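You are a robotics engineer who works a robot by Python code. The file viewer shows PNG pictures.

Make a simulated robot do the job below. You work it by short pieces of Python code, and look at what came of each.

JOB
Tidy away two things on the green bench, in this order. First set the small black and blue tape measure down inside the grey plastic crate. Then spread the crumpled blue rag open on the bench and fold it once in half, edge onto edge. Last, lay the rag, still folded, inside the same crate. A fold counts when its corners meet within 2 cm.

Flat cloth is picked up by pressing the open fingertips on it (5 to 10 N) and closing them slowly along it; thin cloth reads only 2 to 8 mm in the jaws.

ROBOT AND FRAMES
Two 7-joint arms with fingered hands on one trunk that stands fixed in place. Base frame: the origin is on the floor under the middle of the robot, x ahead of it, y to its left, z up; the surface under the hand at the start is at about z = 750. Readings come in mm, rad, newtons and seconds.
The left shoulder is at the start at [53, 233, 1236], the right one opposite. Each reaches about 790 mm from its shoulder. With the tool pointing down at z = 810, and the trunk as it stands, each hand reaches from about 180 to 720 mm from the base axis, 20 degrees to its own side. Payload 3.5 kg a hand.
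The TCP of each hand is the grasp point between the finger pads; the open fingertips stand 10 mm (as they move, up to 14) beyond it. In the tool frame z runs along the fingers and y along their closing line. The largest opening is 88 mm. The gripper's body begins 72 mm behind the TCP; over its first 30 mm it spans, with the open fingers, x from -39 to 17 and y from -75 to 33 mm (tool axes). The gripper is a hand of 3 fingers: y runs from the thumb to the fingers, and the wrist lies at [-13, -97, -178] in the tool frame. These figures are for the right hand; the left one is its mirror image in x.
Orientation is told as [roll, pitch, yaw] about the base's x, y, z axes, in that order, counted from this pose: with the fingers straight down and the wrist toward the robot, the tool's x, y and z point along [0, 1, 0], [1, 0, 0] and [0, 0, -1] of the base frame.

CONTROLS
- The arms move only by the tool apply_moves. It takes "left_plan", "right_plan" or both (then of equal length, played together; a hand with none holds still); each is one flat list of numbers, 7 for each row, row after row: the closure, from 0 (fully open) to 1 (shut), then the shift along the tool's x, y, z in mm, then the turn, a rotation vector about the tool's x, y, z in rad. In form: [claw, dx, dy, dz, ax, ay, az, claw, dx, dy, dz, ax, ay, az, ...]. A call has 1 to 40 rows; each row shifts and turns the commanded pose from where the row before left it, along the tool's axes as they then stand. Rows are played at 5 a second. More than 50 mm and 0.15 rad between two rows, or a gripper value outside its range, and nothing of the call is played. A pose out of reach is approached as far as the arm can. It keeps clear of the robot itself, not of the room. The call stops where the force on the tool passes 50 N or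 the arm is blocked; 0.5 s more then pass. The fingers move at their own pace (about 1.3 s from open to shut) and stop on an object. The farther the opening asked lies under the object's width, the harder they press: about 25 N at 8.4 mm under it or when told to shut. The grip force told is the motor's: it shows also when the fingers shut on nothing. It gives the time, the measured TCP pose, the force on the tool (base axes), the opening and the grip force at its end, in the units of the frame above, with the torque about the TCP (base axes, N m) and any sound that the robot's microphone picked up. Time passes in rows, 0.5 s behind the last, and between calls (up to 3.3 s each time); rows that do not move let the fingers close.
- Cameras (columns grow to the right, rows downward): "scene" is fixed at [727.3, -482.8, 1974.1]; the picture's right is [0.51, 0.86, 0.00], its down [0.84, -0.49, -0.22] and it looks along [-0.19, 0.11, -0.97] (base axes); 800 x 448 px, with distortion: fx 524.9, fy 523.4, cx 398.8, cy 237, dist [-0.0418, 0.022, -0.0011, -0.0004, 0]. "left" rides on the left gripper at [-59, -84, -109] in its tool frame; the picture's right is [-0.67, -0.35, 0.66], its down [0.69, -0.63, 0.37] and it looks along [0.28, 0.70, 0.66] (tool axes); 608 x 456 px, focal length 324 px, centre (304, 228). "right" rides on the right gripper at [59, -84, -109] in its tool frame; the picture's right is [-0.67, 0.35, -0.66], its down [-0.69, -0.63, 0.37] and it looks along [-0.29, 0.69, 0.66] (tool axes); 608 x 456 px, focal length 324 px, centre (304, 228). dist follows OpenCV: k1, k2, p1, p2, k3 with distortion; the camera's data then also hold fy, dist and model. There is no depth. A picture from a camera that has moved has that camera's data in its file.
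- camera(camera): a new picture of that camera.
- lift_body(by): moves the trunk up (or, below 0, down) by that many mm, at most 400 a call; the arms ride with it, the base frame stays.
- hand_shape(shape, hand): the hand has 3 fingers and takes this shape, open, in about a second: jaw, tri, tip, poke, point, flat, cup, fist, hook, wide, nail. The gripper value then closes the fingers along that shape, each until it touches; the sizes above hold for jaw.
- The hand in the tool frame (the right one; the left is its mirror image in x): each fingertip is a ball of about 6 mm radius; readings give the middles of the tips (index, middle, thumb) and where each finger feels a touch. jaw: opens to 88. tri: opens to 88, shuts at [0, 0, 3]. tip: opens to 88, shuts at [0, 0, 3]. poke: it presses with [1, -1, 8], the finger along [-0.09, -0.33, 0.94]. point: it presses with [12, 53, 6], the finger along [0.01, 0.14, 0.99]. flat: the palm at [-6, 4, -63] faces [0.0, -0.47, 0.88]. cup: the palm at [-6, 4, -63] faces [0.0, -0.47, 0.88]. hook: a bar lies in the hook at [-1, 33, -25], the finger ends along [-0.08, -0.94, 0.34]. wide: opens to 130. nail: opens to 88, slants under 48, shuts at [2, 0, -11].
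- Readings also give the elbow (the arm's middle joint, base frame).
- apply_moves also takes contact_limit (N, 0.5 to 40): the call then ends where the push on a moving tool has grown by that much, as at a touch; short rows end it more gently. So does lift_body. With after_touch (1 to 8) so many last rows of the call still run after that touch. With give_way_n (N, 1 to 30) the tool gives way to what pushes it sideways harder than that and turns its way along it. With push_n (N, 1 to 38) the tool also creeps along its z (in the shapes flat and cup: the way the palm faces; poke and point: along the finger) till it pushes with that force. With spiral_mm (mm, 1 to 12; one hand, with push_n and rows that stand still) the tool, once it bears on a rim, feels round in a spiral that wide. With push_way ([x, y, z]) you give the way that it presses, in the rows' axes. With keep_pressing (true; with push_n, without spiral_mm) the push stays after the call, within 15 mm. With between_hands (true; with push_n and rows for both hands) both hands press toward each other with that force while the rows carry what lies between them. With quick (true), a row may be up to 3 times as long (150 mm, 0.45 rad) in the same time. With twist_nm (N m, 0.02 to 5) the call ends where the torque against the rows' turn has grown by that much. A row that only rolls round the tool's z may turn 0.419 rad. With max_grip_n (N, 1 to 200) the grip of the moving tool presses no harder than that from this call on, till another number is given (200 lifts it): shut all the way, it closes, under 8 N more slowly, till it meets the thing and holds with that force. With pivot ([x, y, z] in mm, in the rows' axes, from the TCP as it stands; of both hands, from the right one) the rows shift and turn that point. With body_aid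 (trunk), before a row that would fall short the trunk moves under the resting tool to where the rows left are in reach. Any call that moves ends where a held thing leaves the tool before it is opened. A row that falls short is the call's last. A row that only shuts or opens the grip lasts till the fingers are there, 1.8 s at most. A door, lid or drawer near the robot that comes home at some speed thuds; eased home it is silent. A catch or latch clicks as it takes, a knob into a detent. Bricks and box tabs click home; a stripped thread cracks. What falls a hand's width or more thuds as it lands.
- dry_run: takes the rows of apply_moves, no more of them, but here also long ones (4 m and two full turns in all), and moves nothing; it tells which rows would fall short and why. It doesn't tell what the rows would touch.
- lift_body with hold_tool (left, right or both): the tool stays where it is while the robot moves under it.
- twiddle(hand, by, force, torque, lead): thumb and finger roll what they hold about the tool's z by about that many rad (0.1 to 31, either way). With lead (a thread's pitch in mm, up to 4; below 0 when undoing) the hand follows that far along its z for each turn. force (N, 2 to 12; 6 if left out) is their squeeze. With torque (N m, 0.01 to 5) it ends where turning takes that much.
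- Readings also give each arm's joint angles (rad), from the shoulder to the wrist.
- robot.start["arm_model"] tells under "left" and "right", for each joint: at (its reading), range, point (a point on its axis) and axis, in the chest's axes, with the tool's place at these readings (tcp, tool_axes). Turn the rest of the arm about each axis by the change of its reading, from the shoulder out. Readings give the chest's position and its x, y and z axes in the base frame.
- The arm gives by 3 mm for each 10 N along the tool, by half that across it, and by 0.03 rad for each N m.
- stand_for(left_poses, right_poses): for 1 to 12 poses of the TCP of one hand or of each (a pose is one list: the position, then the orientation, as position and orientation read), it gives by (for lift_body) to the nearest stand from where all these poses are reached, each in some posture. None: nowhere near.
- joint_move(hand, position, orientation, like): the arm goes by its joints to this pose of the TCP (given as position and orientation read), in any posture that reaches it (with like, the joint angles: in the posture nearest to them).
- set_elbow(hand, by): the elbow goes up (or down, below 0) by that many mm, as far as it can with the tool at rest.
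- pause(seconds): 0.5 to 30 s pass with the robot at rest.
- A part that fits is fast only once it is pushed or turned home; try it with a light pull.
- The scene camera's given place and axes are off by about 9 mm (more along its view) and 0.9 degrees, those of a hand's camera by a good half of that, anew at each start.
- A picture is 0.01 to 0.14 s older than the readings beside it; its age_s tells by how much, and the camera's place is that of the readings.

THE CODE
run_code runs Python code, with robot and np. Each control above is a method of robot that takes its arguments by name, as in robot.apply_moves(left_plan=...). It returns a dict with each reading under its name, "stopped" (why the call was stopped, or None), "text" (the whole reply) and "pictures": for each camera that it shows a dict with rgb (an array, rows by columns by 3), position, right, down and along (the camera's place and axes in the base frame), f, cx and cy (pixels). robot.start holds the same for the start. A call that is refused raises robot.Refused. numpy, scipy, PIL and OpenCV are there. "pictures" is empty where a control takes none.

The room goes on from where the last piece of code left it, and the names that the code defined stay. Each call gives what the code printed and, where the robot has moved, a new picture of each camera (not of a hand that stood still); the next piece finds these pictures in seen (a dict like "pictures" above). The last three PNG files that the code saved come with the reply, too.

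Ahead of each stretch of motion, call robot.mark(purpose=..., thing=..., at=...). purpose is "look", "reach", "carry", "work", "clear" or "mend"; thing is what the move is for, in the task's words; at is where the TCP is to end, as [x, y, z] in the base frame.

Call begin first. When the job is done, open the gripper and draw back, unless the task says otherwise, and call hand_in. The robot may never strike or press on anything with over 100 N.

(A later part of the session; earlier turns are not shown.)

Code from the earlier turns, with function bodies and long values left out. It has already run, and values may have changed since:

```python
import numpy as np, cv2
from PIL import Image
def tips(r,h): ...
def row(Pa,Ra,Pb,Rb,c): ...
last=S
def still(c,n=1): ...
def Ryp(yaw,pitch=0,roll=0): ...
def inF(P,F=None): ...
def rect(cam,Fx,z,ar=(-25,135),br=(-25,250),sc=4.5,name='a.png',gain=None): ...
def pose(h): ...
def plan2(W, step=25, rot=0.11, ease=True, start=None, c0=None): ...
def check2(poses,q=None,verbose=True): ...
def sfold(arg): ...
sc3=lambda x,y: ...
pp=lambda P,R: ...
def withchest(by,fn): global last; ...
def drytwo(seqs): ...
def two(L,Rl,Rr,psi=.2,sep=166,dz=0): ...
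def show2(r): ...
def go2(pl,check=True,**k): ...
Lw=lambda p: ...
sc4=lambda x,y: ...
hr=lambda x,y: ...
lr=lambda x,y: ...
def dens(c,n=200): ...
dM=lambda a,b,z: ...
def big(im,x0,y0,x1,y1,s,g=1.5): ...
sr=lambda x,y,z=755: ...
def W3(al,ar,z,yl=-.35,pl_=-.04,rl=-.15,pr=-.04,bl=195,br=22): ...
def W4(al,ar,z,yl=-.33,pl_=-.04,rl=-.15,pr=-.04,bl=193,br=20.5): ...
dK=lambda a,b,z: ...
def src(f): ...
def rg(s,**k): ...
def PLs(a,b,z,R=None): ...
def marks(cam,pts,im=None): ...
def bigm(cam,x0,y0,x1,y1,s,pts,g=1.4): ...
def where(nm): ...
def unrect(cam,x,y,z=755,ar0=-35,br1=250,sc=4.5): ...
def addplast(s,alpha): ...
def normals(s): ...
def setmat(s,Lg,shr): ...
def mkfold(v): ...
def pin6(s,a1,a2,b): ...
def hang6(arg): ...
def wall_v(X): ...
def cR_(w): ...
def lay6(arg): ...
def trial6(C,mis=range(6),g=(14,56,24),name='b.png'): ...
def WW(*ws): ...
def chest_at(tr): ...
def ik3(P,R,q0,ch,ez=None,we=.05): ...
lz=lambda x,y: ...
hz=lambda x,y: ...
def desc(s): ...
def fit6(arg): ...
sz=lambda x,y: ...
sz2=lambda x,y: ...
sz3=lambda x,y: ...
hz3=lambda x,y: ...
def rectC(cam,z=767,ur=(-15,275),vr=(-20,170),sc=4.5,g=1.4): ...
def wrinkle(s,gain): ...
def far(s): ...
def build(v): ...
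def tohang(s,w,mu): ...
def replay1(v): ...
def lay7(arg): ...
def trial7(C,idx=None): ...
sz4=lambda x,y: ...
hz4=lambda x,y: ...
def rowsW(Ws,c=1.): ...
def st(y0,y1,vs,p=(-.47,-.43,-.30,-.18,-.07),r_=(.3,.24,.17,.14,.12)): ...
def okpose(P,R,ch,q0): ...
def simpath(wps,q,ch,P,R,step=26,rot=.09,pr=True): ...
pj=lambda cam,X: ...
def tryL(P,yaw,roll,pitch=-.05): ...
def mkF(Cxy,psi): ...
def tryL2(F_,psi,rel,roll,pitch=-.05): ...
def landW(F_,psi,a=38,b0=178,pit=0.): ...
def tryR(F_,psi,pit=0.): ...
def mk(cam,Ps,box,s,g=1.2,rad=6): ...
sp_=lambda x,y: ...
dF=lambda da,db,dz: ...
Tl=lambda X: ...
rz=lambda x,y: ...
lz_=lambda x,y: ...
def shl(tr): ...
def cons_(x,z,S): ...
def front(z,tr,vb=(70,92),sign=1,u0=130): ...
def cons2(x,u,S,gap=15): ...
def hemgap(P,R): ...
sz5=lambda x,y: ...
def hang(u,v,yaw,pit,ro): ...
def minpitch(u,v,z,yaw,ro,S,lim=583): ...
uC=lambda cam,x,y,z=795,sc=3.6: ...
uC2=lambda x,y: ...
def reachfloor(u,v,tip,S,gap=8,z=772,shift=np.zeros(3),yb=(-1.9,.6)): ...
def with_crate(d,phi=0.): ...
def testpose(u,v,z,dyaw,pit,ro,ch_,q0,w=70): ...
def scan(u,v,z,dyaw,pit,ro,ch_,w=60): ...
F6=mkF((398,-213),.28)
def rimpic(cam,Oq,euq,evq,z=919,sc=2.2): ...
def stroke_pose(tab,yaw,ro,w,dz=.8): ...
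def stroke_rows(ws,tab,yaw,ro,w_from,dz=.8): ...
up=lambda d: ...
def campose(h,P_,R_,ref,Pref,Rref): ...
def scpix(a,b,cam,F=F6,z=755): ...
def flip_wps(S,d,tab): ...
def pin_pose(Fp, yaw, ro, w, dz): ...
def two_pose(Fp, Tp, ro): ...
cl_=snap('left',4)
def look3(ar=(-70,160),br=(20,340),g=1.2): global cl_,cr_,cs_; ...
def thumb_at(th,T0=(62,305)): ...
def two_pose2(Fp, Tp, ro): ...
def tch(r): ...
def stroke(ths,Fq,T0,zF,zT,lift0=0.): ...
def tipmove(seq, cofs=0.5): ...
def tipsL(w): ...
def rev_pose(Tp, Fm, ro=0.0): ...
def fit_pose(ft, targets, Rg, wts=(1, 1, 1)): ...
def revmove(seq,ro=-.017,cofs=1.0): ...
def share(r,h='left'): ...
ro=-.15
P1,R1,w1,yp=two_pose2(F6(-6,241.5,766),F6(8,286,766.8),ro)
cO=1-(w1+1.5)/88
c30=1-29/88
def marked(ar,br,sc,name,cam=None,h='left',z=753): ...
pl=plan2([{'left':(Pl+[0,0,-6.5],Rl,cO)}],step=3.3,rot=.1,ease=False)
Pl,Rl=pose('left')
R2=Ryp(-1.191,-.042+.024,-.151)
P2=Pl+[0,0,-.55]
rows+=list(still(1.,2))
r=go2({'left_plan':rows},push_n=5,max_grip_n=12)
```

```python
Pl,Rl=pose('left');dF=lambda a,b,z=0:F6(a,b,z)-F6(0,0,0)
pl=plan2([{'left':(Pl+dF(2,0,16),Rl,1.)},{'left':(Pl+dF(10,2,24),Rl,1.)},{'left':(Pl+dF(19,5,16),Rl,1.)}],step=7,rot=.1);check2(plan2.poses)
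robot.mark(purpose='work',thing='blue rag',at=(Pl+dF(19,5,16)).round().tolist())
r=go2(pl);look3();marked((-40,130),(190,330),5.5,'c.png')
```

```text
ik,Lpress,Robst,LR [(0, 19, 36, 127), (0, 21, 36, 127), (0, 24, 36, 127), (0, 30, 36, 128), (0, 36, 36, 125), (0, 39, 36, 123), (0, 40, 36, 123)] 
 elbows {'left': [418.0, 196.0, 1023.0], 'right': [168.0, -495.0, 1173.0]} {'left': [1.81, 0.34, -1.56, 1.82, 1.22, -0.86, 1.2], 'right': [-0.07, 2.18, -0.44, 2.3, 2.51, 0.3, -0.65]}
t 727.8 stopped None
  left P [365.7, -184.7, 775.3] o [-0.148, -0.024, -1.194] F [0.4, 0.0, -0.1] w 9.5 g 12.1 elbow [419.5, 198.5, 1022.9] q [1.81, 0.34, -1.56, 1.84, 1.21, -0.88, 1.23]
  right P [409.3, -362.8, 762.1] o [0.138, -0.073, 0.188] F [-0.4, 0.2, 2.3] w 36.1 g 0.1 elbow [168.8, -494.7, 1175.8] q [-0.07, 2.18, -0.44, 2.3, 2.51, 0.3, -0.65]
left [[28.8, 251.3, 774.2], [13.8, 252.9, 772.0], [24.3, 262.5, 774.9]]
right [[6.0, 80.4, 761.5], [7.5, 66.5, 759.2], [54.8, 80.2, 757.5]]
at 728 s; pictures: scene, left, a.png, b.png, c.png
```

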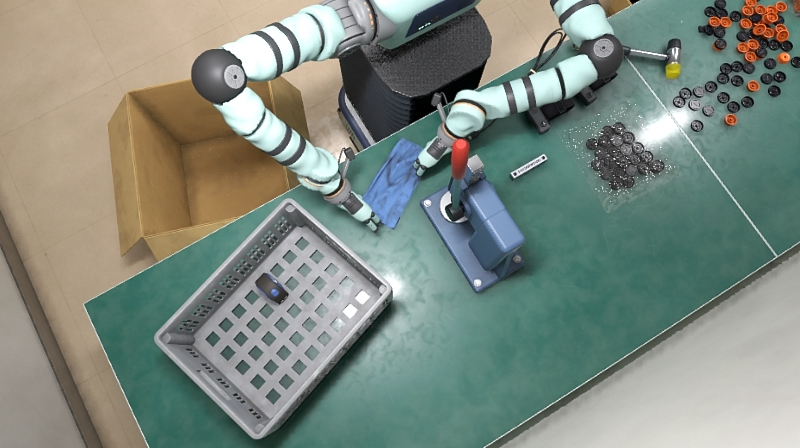

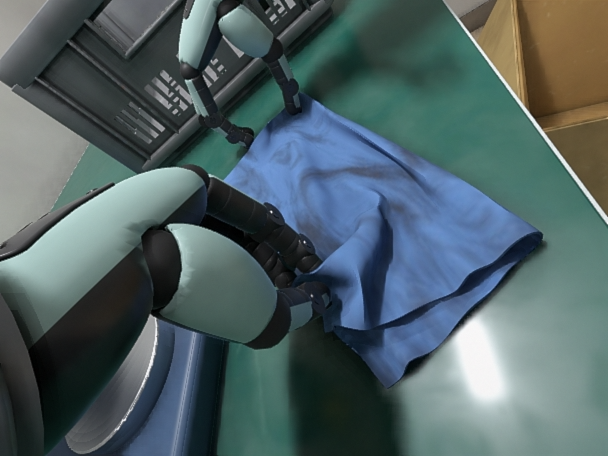

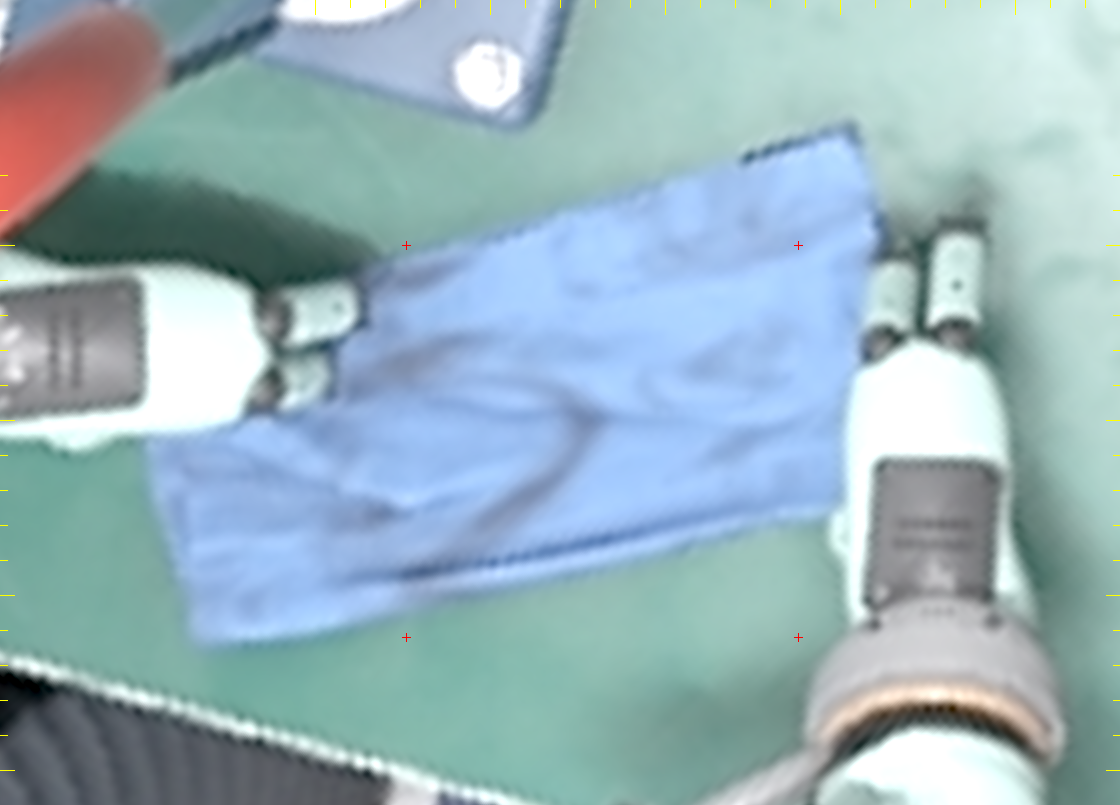

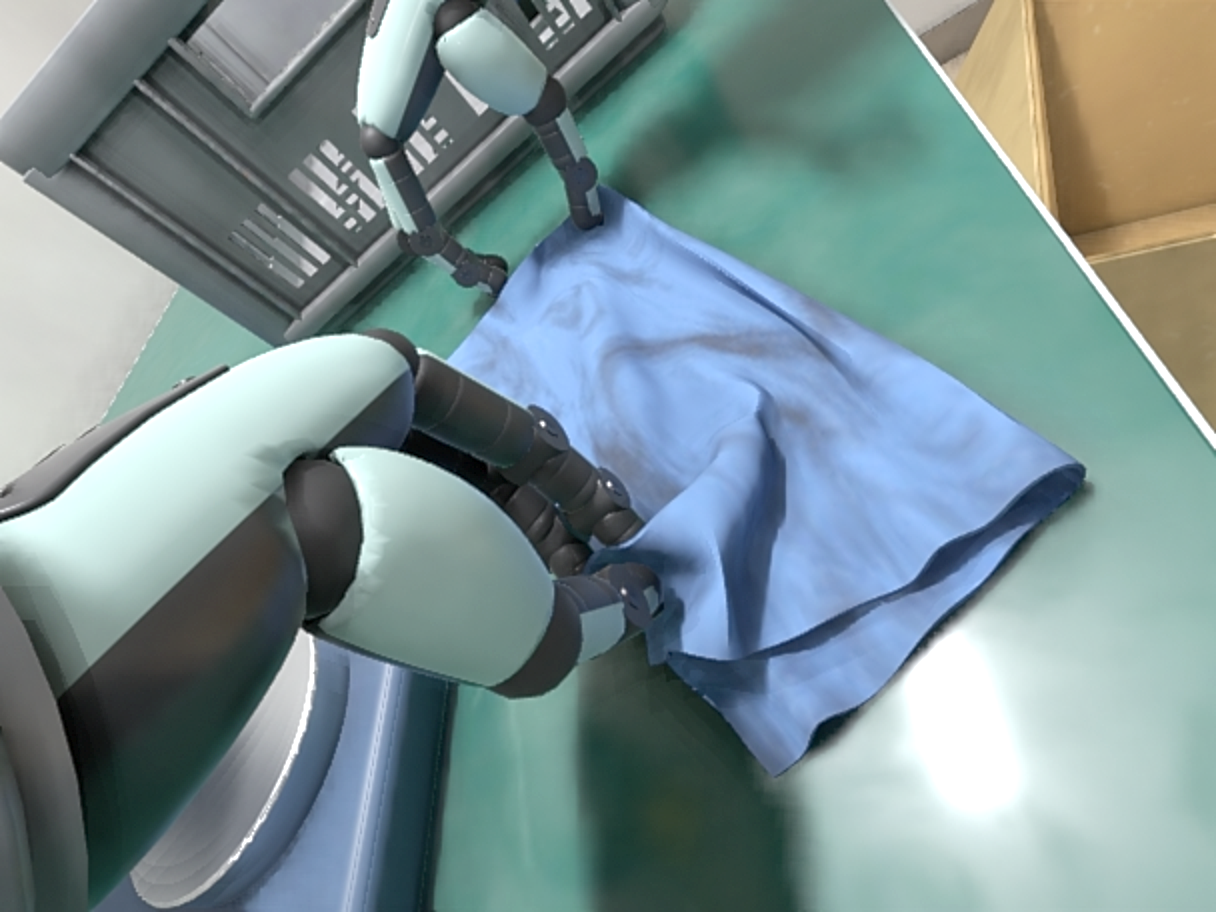

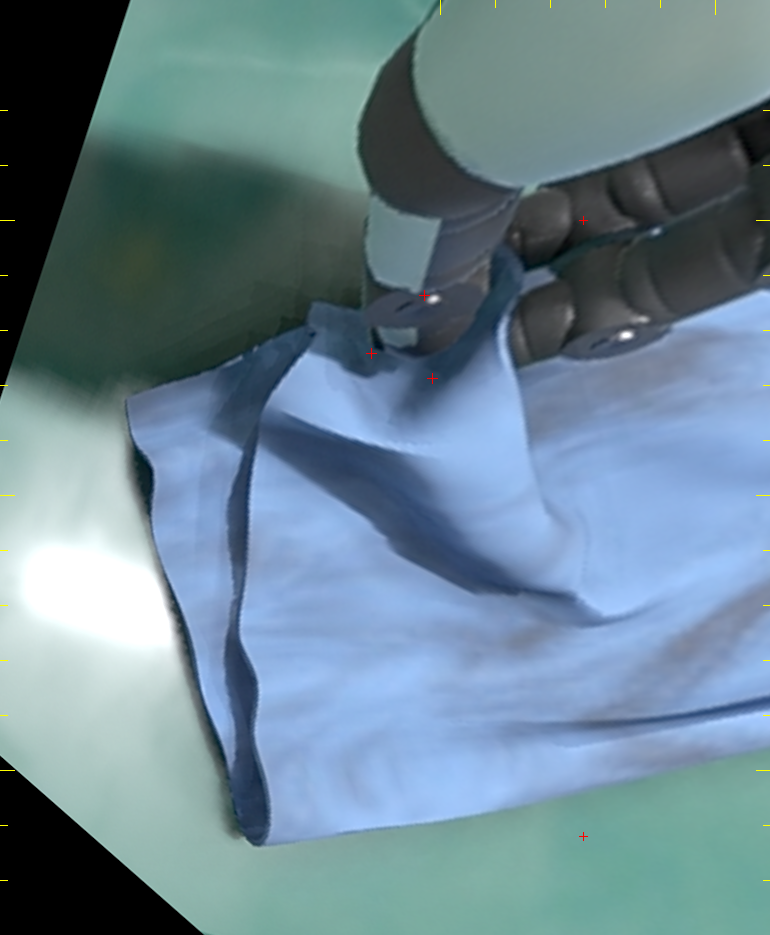

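```python
Pl,Rl=pose('left');ft=np.array(last['left_fingertips'])
R2=Ryp(-1.16,.025,.03);Ip=F6(31,251.5,759.5);P2=Ip-R2@ft[0]
pl=plan2([{'left':(P2,R2,1.)}],step=4,rot=.05,ease=False)
robot.mark(purpose='work',thing='blue rag',at=P2.round().tolist())
r=go2({'left_plan':pl['left_plan']+list(still(1.,4))},push_n=4);share(r);print([inF(t,F6).tolist() for t in tips(last,'left')],last['left_fingertips'])
rows=[];y0=8.0
for w in (8,14,20,26,32,36):
    y=w/2+6.2;rows+=[float(1-(w+1.5)/88),0,float(-(y-y0)),0,0,0,0];y0=y
r=go2({'left_plan':rows},push_n=4);share(r);look3();marked((-40,130),(190,330),5.5,'c.png');print(last['left_fingertips'])
```

```text
t 729.9 stopped None
  left P [360.7, -185.0, 761.1] o [0.029, 0.021, -1.155] F [0.0, -0.8, 4.4] w 7.2 g 12.0 elbow [411.8, 161.9, 1031.0] q [1.87, 0.24, -1.6, 1.83, 1.16, -1.09, 1.4]
  right P [409.2, -363.0, 761.9] o [0.138, -0.073, 0.188] F [0.1, 0.4, 1.6] w 36.4 g 0.1 elbow [167.7, -495.3, 1174.1] q [-0.07, 2.18, -0.44, 2.3, 2.51, 0.3, -0.65]
F [ 0.  -0.8  4.4] M [-50.  20.  10.] fingers N 3.3 thumb N 1.1
[[33.0, 252.3, 758.6], [18.0, 254.9, 759.8], [29.2, 263.6, 760.6]] [[-6.1, 8.2, 2.2], [9.1, 7.7, 1.4], [-0.8, -2.5, 0.5]]
t 731.7 stopped None
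  left P [354.2, -170.8, 760.7] o [0.031, 0.02, -1.152] F [-0.3, -0.3, 3.2] w 43.7 g 12.1 elbow [414.7, 174.5, 1032.2] q [1.86, 0.28, -1.61, 1.91, 1.14, -1.12, 1.45]
  right P [409.4, -362.9, 762.1] o [0.138, -0.073, 0.188] F [0.0, 0.3, 2.5] w 35.7 g 0.1 elbow [168.4, -495.8, 1174.3] q [-0.07, 2.18, -0.44, 2.3, 2.51, 0.3, -0.65]
F [-0.3 -0.3  3.2] M [-110.  -20.   30.] fingers N 3.5 thumb N -0.3
left [[31.4, 247.0, 756.2], [18.0, 249.4, 757.5], [34.0, 302.4, 759.4]]
right [[5.9, 80.3, 761.5], [7.4, 66.4, 759.2], [54.8, 80.0, 757.5]]
[[-5.2, 29.3, 3.8], [8.5, 28.8, 2.9], [0.0, -26.0, 1.8]]
at 732 s; pictures: scene, left, a.png, b.png, c.png
```

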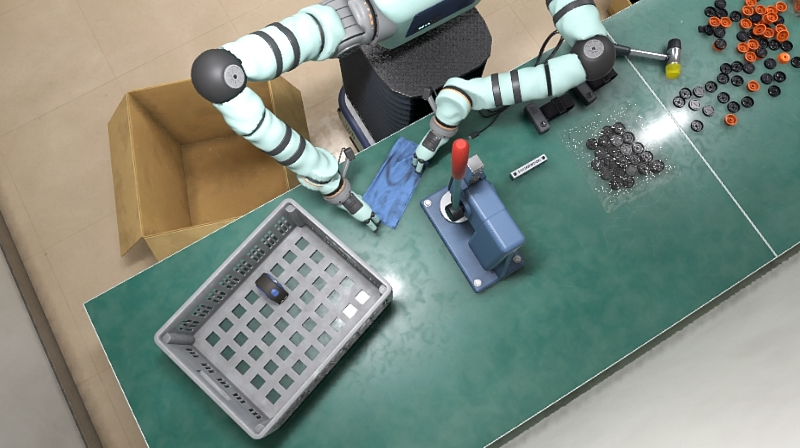

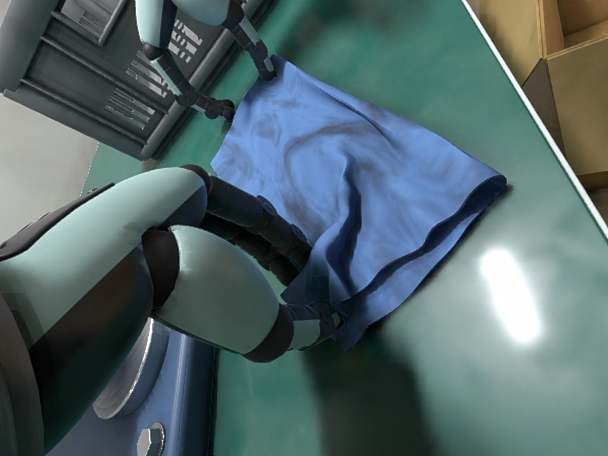

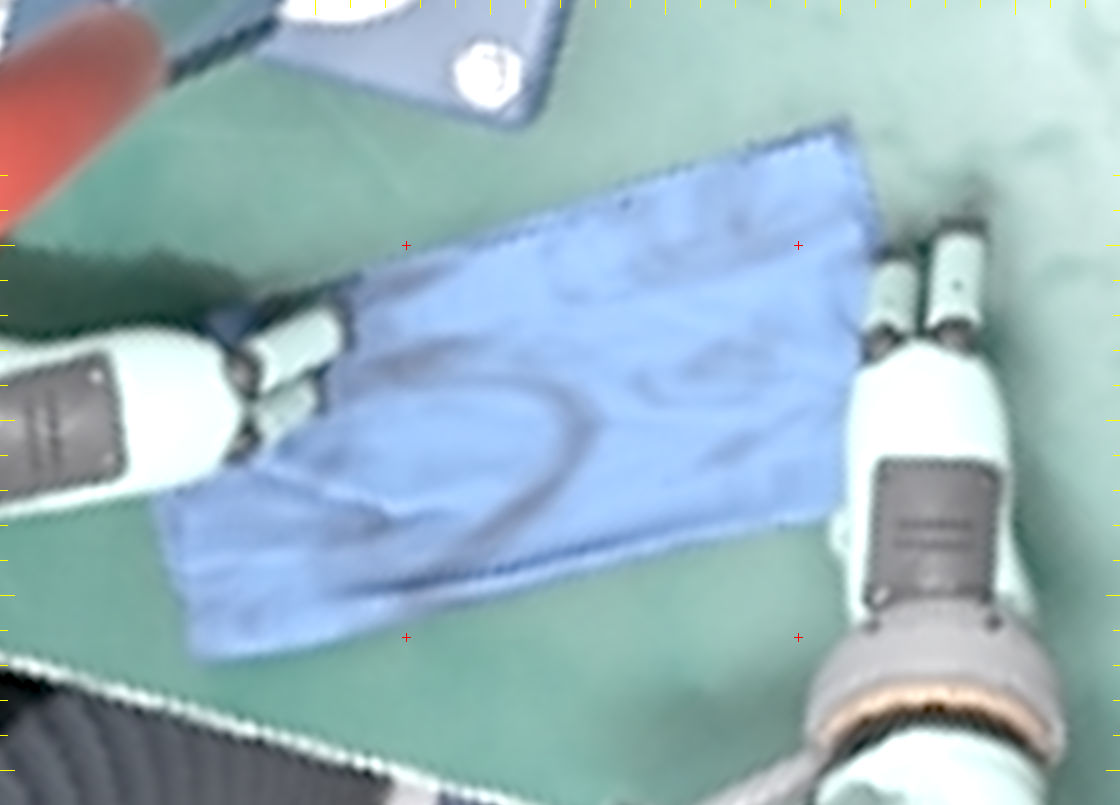

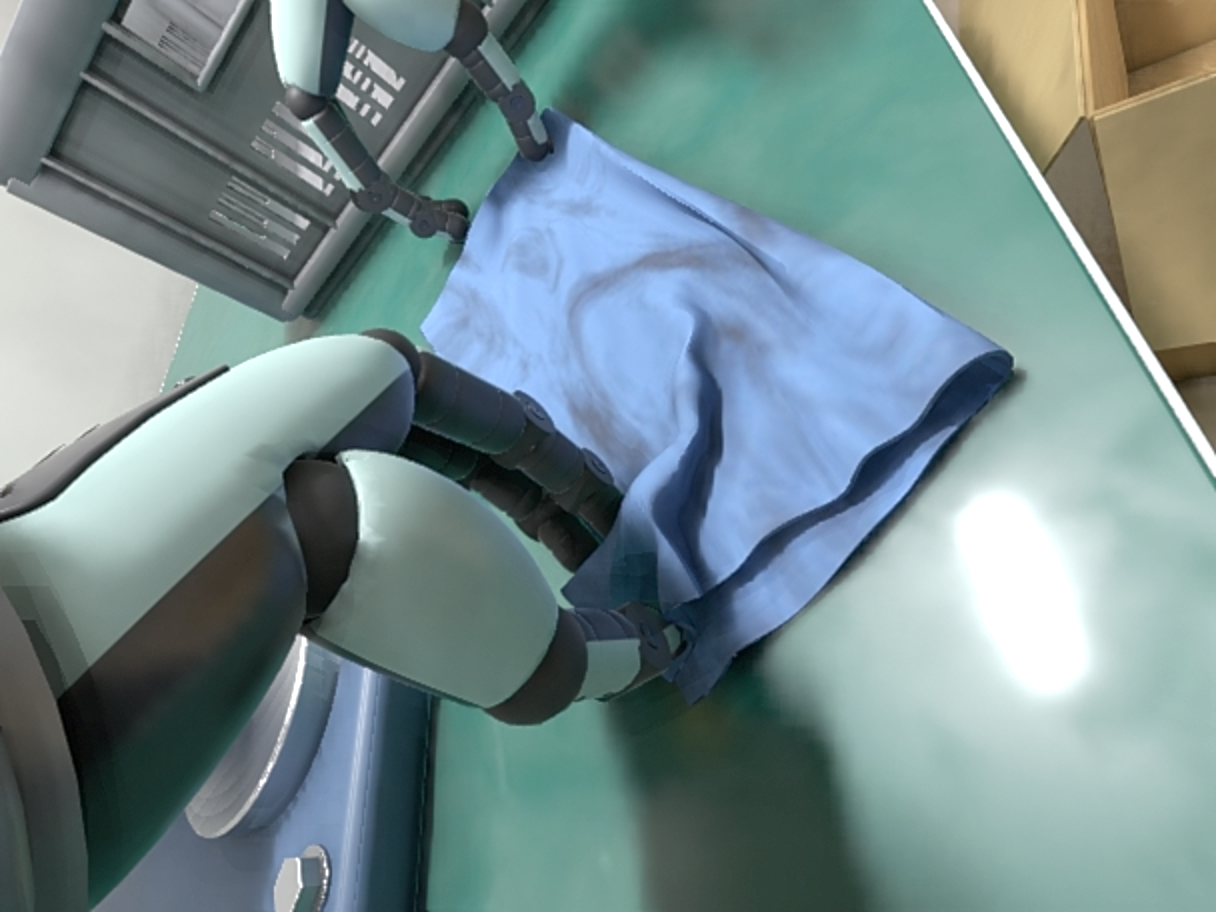

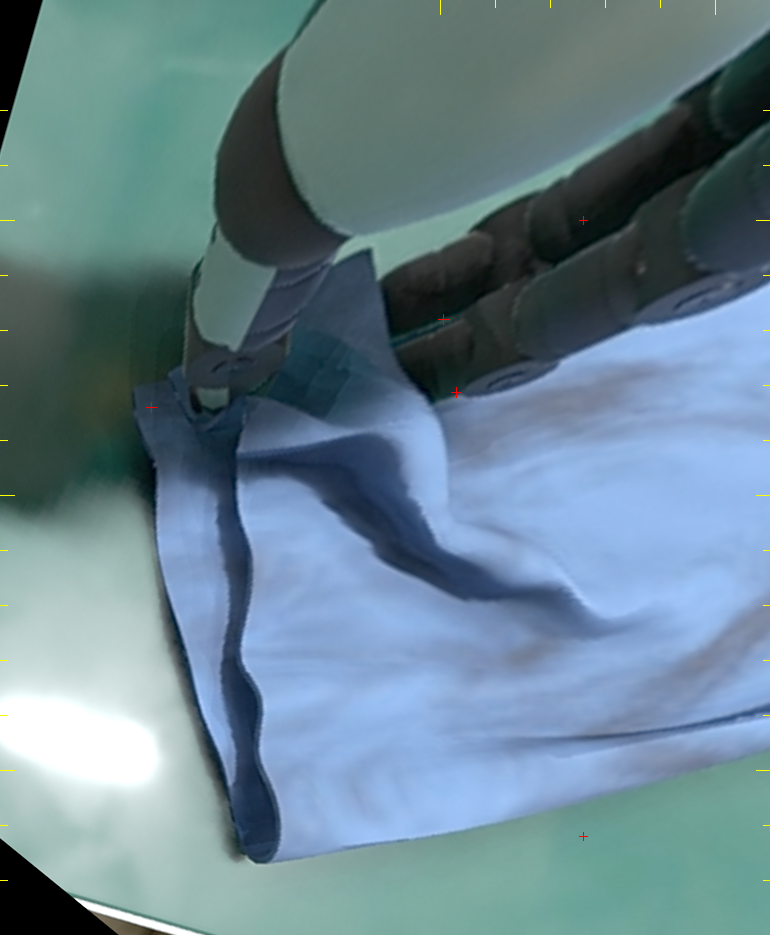

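```python
Pl,Rl=pose('left');c44=1-44/88
ro=-.05
P1,R1,w1,yp=two_pose2(F6(14,228,785),F6(30,236,786.5),ro);print(inF(P1,F6),w1,yp)
R1=Ryp(-.45,.03,-.05);P1=F6(25,232,790)
pl=plan2([{'left':(Pl+[0,0,10],Rl,c44)},{'left':(Pl+dF(0,-6,34),Rl,c44)},{'left':(P1,R1,1-10/88)}],step=13,rot=.13,c0={'left':c44});check2(plan2.poses)
robot.mark(purpose='work',thing='blue rag',at=P1.round().tolist())
r=go2(pl,max_grip_n=1);look3();marked((-40,130),(170,330),5.5,'c.png');print(last['left_fingertips'])
```

```text
[ 25.6 229.5 788.5] 3.1739909054934756 [-0.74 -0.02]
ik,Lpress,Robst,LR [(0, 53, 36, 123), (0, 55, 36, 118), (0, 56, 36, 112), (0, 54, 36, 111), (0, 51, 36, 112), (0, 47, 36, 113), (0, 43, 36, 113), (0, 38, 36, 101), (0, 34, 36, 82), (0, 31, 36, 72)] 
 elbows {'left': [392.0, 103.0, 1061.0], 'right': [169.0, -494.0, 1175.0]} {'left': [2.01, 0.07, -1.58, 1.69, 1.39, -1.51, 2.24], 'right': [-0.07, 2.18, -0.44, 2.3, 2.51, 0.3, -0.65]}
t 735.0 stopped None
  left P [372.0, -211.2, 787.9] o [-0.044, 0.042, -0.454] F [-1.2, -0.6, 0.0] w 12.2 g 0.8 elbow [392.8, 103.2, 1059.1] q [2.01, 0.07, -1.57, 1.7, 1.4, -1.52, 2.24]
  right P [409.4, -363.0, 761.7] o [0.138, -0.073, 0.188] F [0.2, -0.1, 1.8] w 36.8 g 0.0 elbow [168.4, -495.8, 1174.3] q [-0.07, 2.18, -0.44, 2.3, 2.52, 0.3, -0.65]
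left [[19.9, 221.9, 785.2], [11.2, 232.1, 784.5], [34.4, 241.6, 785.9]]
right [[6.0, 80.2, 761.1], [7.5, 66.3, 758.8], [55.3, 79.0, 757.7]]
[[-5.0, 10.9, 2.5], [8.4, 10.6, 2.6], [-0.1, -13.1, 2.6]]
at 735 s; pictures: scene, left, a.png, b.png, c.png
```

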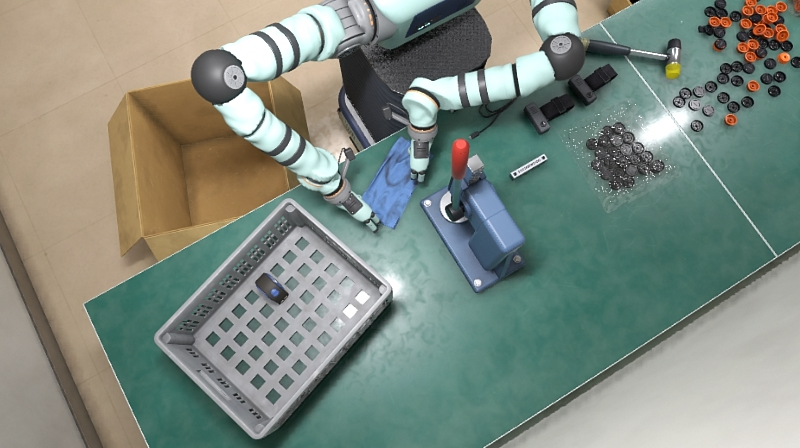

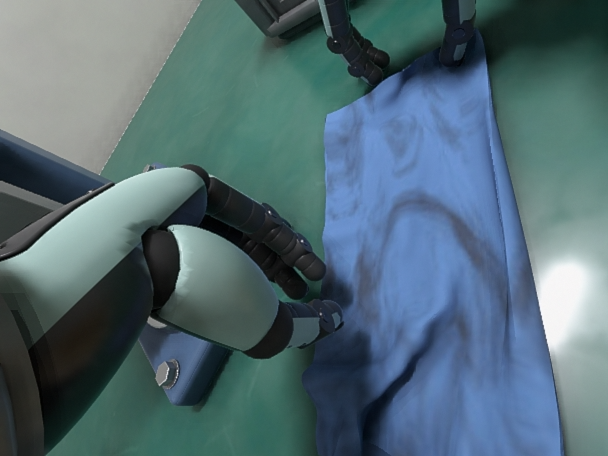

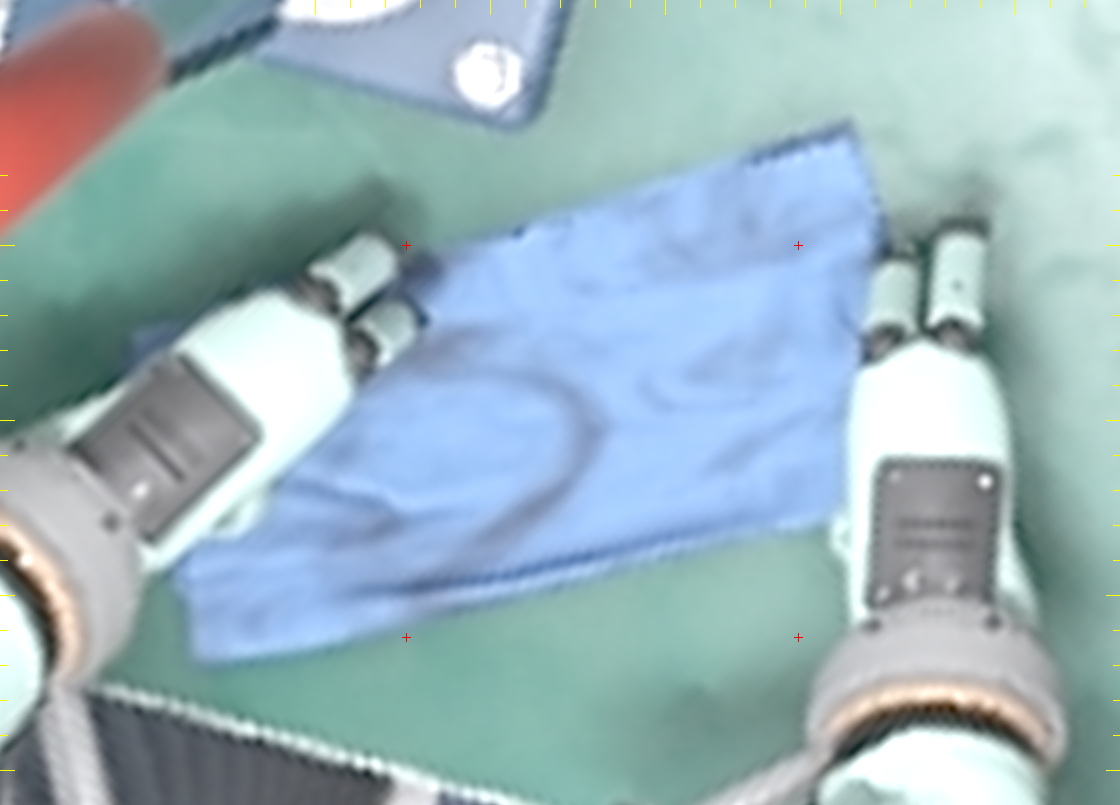

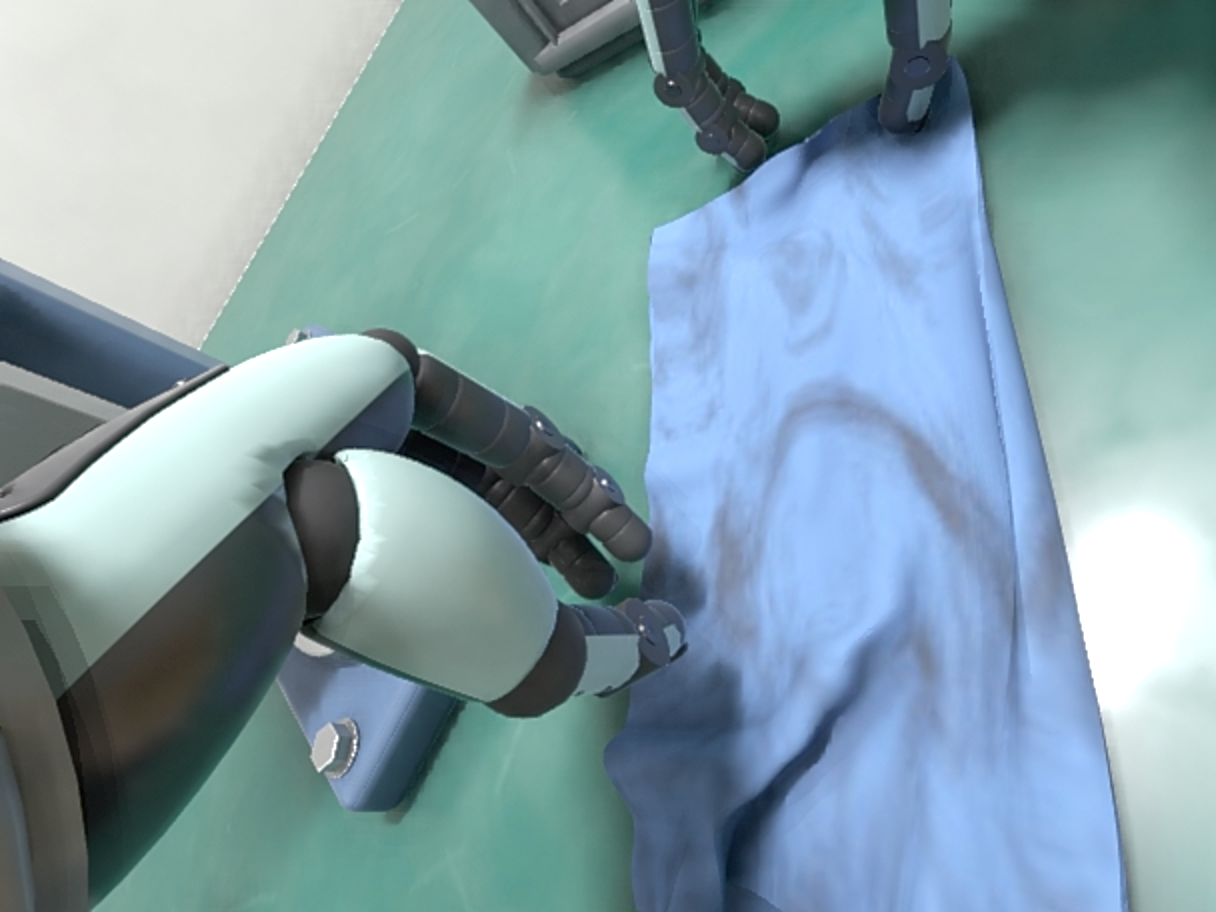

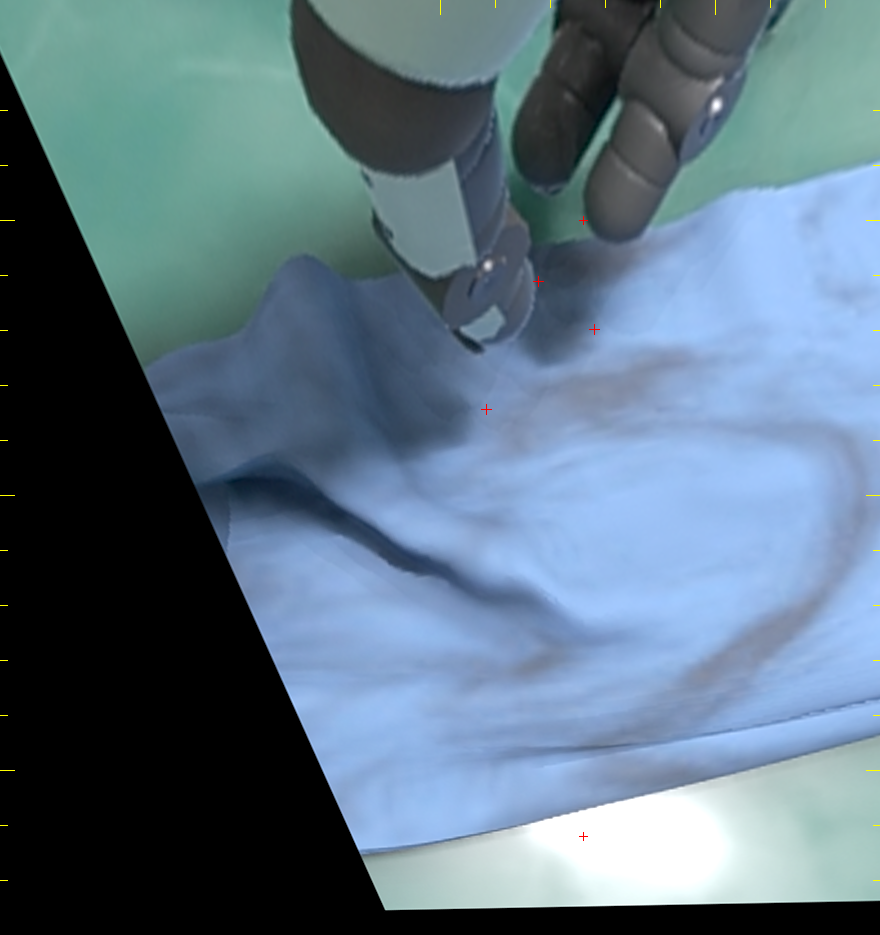

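```python
Fp=F6(24,244,759.5);ro=-.08
P1,R1,pit,tq=pin_pose(Fp,-.3,ro,10,2.0);print(inF(P1,F6),pit,tq)
c10=1-13.5/88
pl=plan2([{'left':(P1+[0,0,10],R1,c10)},{'left':(P1+[0,0,1],R1,c10)}],step=8,rot=.08);check2(plan2.poses)
robot.mark(purpose='work',thing='blue rag',at=P1.round().tolist())
r=go2(pl);print([inF(t,F6).tolist() for t in tips(last,'left')])
r=go2({'left_plan':list(still(c10,5))},push_n=4);share(r);look3();print(last['left_fingertips'])
```

```text
[ 37.8 242.7 764.2] 0.030406093703881497 [ 47.2 248.6 761.5]
ik,Lpress,Robst,LR [(0, 31, 36, 72), (0, 35, 36, 72), (0, 37, 36, 70), (0, 35, 36, 68), (0, 35, 36, 68)] 
 elbows {'left': [387.0, 91.0, 1050.0], 'right': [170.0, -495.0, 1174.0]} {'left': [2.0, 0.01, -1.63, 1.71, 1.39, -1.6, 2.5], 'right': [-0.07, 2.18, -0.44, 2.3, 2.52, 0.3, -0.65]}
t 736.5 stopped None
  left P [356.2, -205.6, 765.5] o [-0.079, 0.027, -0.306] F [0.1, 0.9, -0.1] w 14.0 g 0.1 elbow [389.5, 92.2, 1049.8] q [2.0, 0.02, -1.63, 1.73, 1.39, -1.6, 2.51]
  right P [409.4, -363.0, 762.2] o [0.138, -0.073, 0.188] F [0.5, -0.1, 2.5] w 35.3 g 0.1 elbow [167.9, -494.2, 1173.6] q [-0.07, 2.18, -0.44, 2.3, 2.52, 0.3, -0.65]
[[30.4, 230.8, 763.8], [22.6, 242.1, 761.5], [49.3, 249.7, 763.3]]
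t 737.9 stopped None
  left P [355.8, -206.9, 761.5] o [-0.08, 0.027, -0.305] F [0.4, 0.0, 4.3] w 14.3 g 0.1 elbow [385.9, 91.0, 1047.2] q [1.99, 0.01, -1.64, 1.72, 1.38, -1.6, 2.51]
  right P [409.2, -363.0, 762.1] o [0.138, -0.073, 0.188] F [0.5, 0.1, 2.8] w 35.9 g 0.0 elbow [168.5, -496.8, 1174.4] q [-0.07, 2.18, -0.44, 2.3, 2.52, 0.3, -0.65]
F [0.4 0.  4.3] M [ 20. -30. -10.] fingers N 3.0 thumb N 1.3
left [[31.2, 229.7, 759.8], [24.2, 242.2, 756.7], [50.0, 248.5, 759.3]]
right [[6.2, 80.3, 761.5], [7.7, 66.4, 759.2], [54.7, 79.3, 756.7]]
[[-5.5, 13.0, 1.8], [9.0, 12.0, 3.8], [-0.1, -13.1, 2.6]]
at 738 s; pictures: scene, left, a.png, b.png, c.png
```

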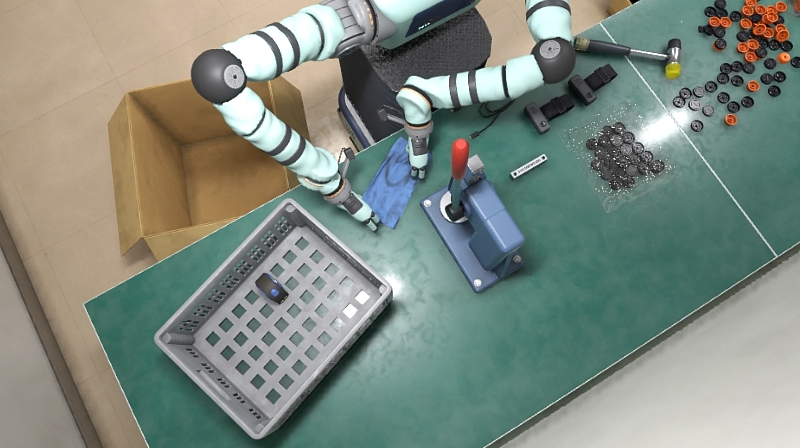

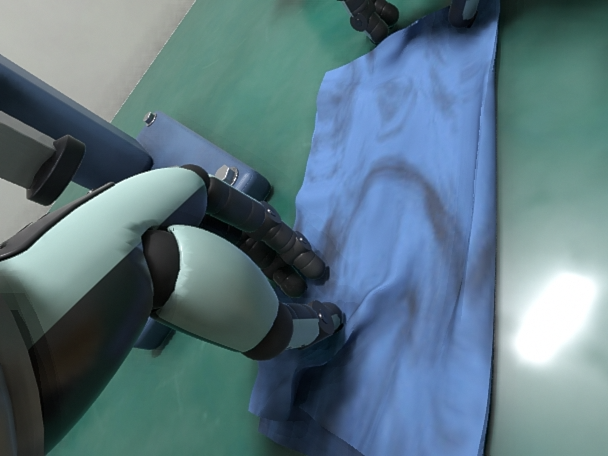

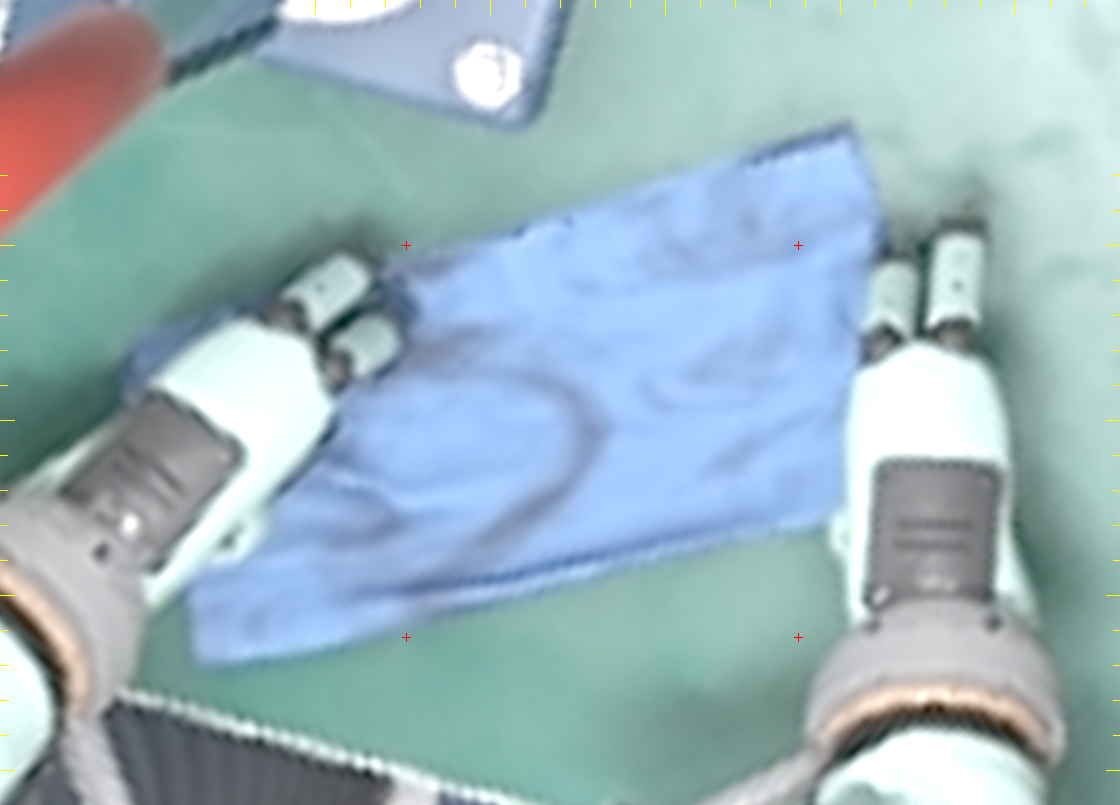

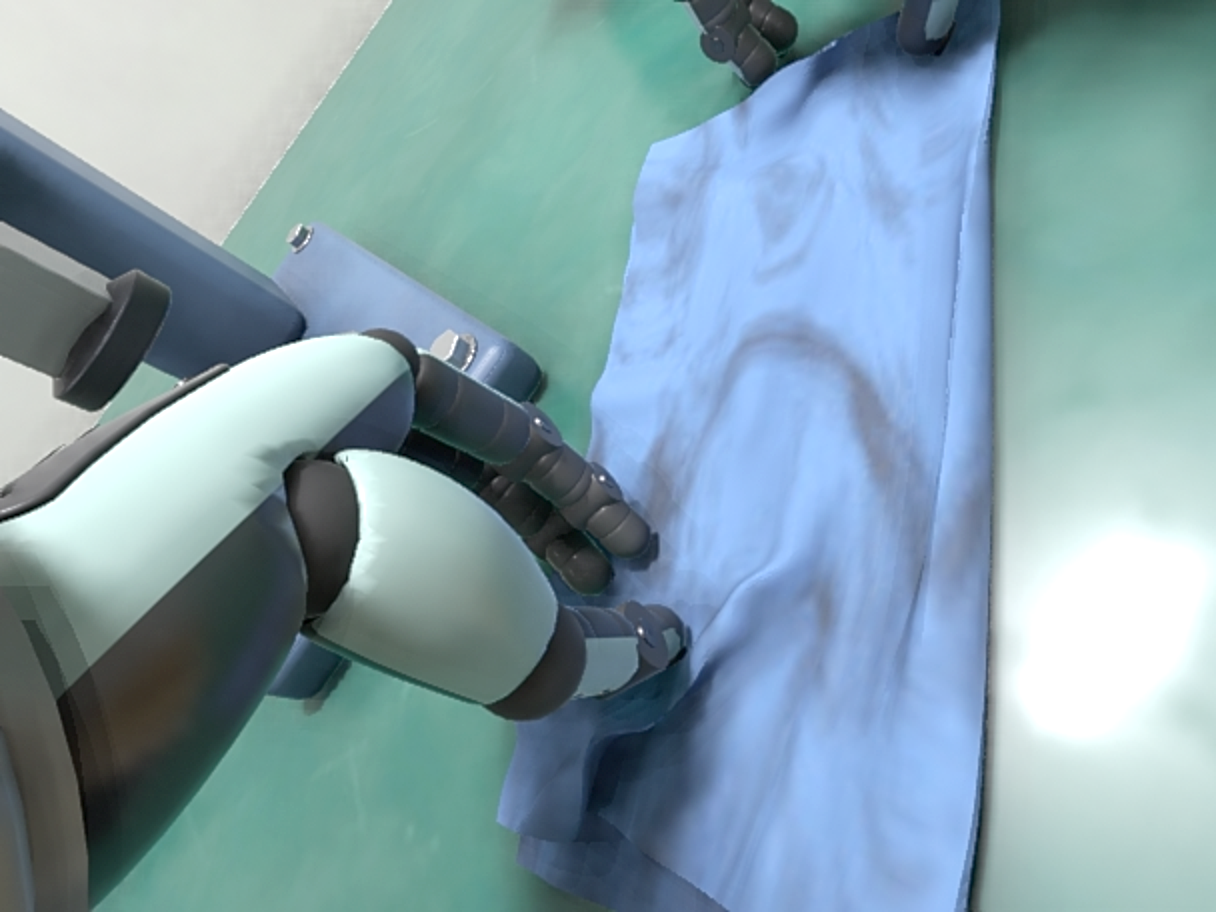

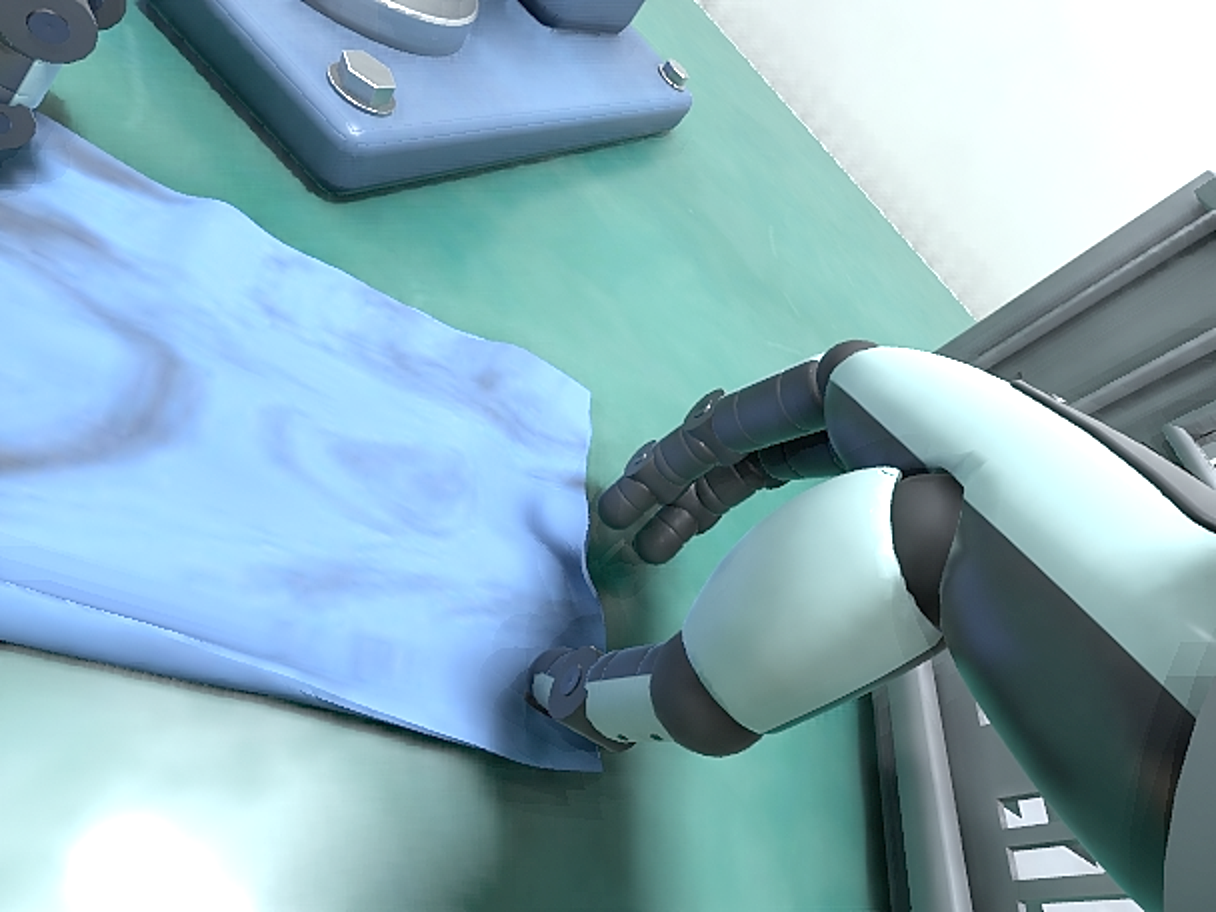

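```python
def iron(ws,yaws,dzs,Fp,ro,cofs=2.0):
    ps=[pin_pose(Fp,y,ro,w,dz) for w,y,dz in zip(ws,yaws,dzs)];rows=[]
    for a_,b_,w in zip(ps[:-1],ps[1:],ws[1:]): rows+=list(row(a_[0],a_[1],b_[0],b_[1],float(max(0,1-(w+cofs)/88))))
    print('thumb path',[p[3].tolist() for p in ps]);iron.ps=ps
    return [float(x) for x in rows]
Fp=F6(24,242,757)
rows=iron(np.linspace(13,48,7),np.linspace(-.305,-.2,7),[2.0]*7,Fp,ro)
robot.mark(purpose='work',thing='blue rag',at=iron.ps[-1][0].round().tolist())
r=go2({'left_plan':rows},push_n=4);share(r);look3();print(last['left_fingertips'])
```

```text
thumb path [[49.9, 248.1, 759.0], [55.2, 250.3, 759.0], [60.4, 252.7, 759.0], [65.6, 255.1, 759.0], [70.9, 257.2, 759.0], [76.3, 259.2, 759.0], [81.8, 260.9, 759.0]]
t 739.6 stopped None
  left P [339.3, -205.9, 761.3] o [-0.08, 0.002, -0.197] F [-0.6, -0.7, 1.9] w 52.2 g 1.0 elbow [378.1, 73.6, 1049.2] q [2.02, -0.04, -1.64, 1.73, 1.46, -1.74, 2.72]
  right P [409.4, -363.0, 762.0] o [0.138, -0.073, 0.188] F [0.3, 0.0, 2.6] w 36.4 g 0.0 elbow [168.5, -496.8, 1174.4] q [-0.08, 2.18, -0.44, 2.3, 2.52, 0.3, -0.65]
F [-0.6 -0.7  1.9] M [ 60. -60.   0.] fingers N 1.7 thumb N 0.2
left [[28.5, 228.4, 758.8], [16.6, 237.4, 757.4], [83.5, 261.5, 759.3]]
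right [[6.0, 80.2, 761.4], [7.5, 66.3, 759.1], [55.0, 79.2, 758.1]]
[[-4.4, 31.6, 2.8], [9.1, 38.0, 3.1], [-0.3, -32.4, 2.1]]
at 740 s; pictures: scene, left, a.png, b.png, c.png
```

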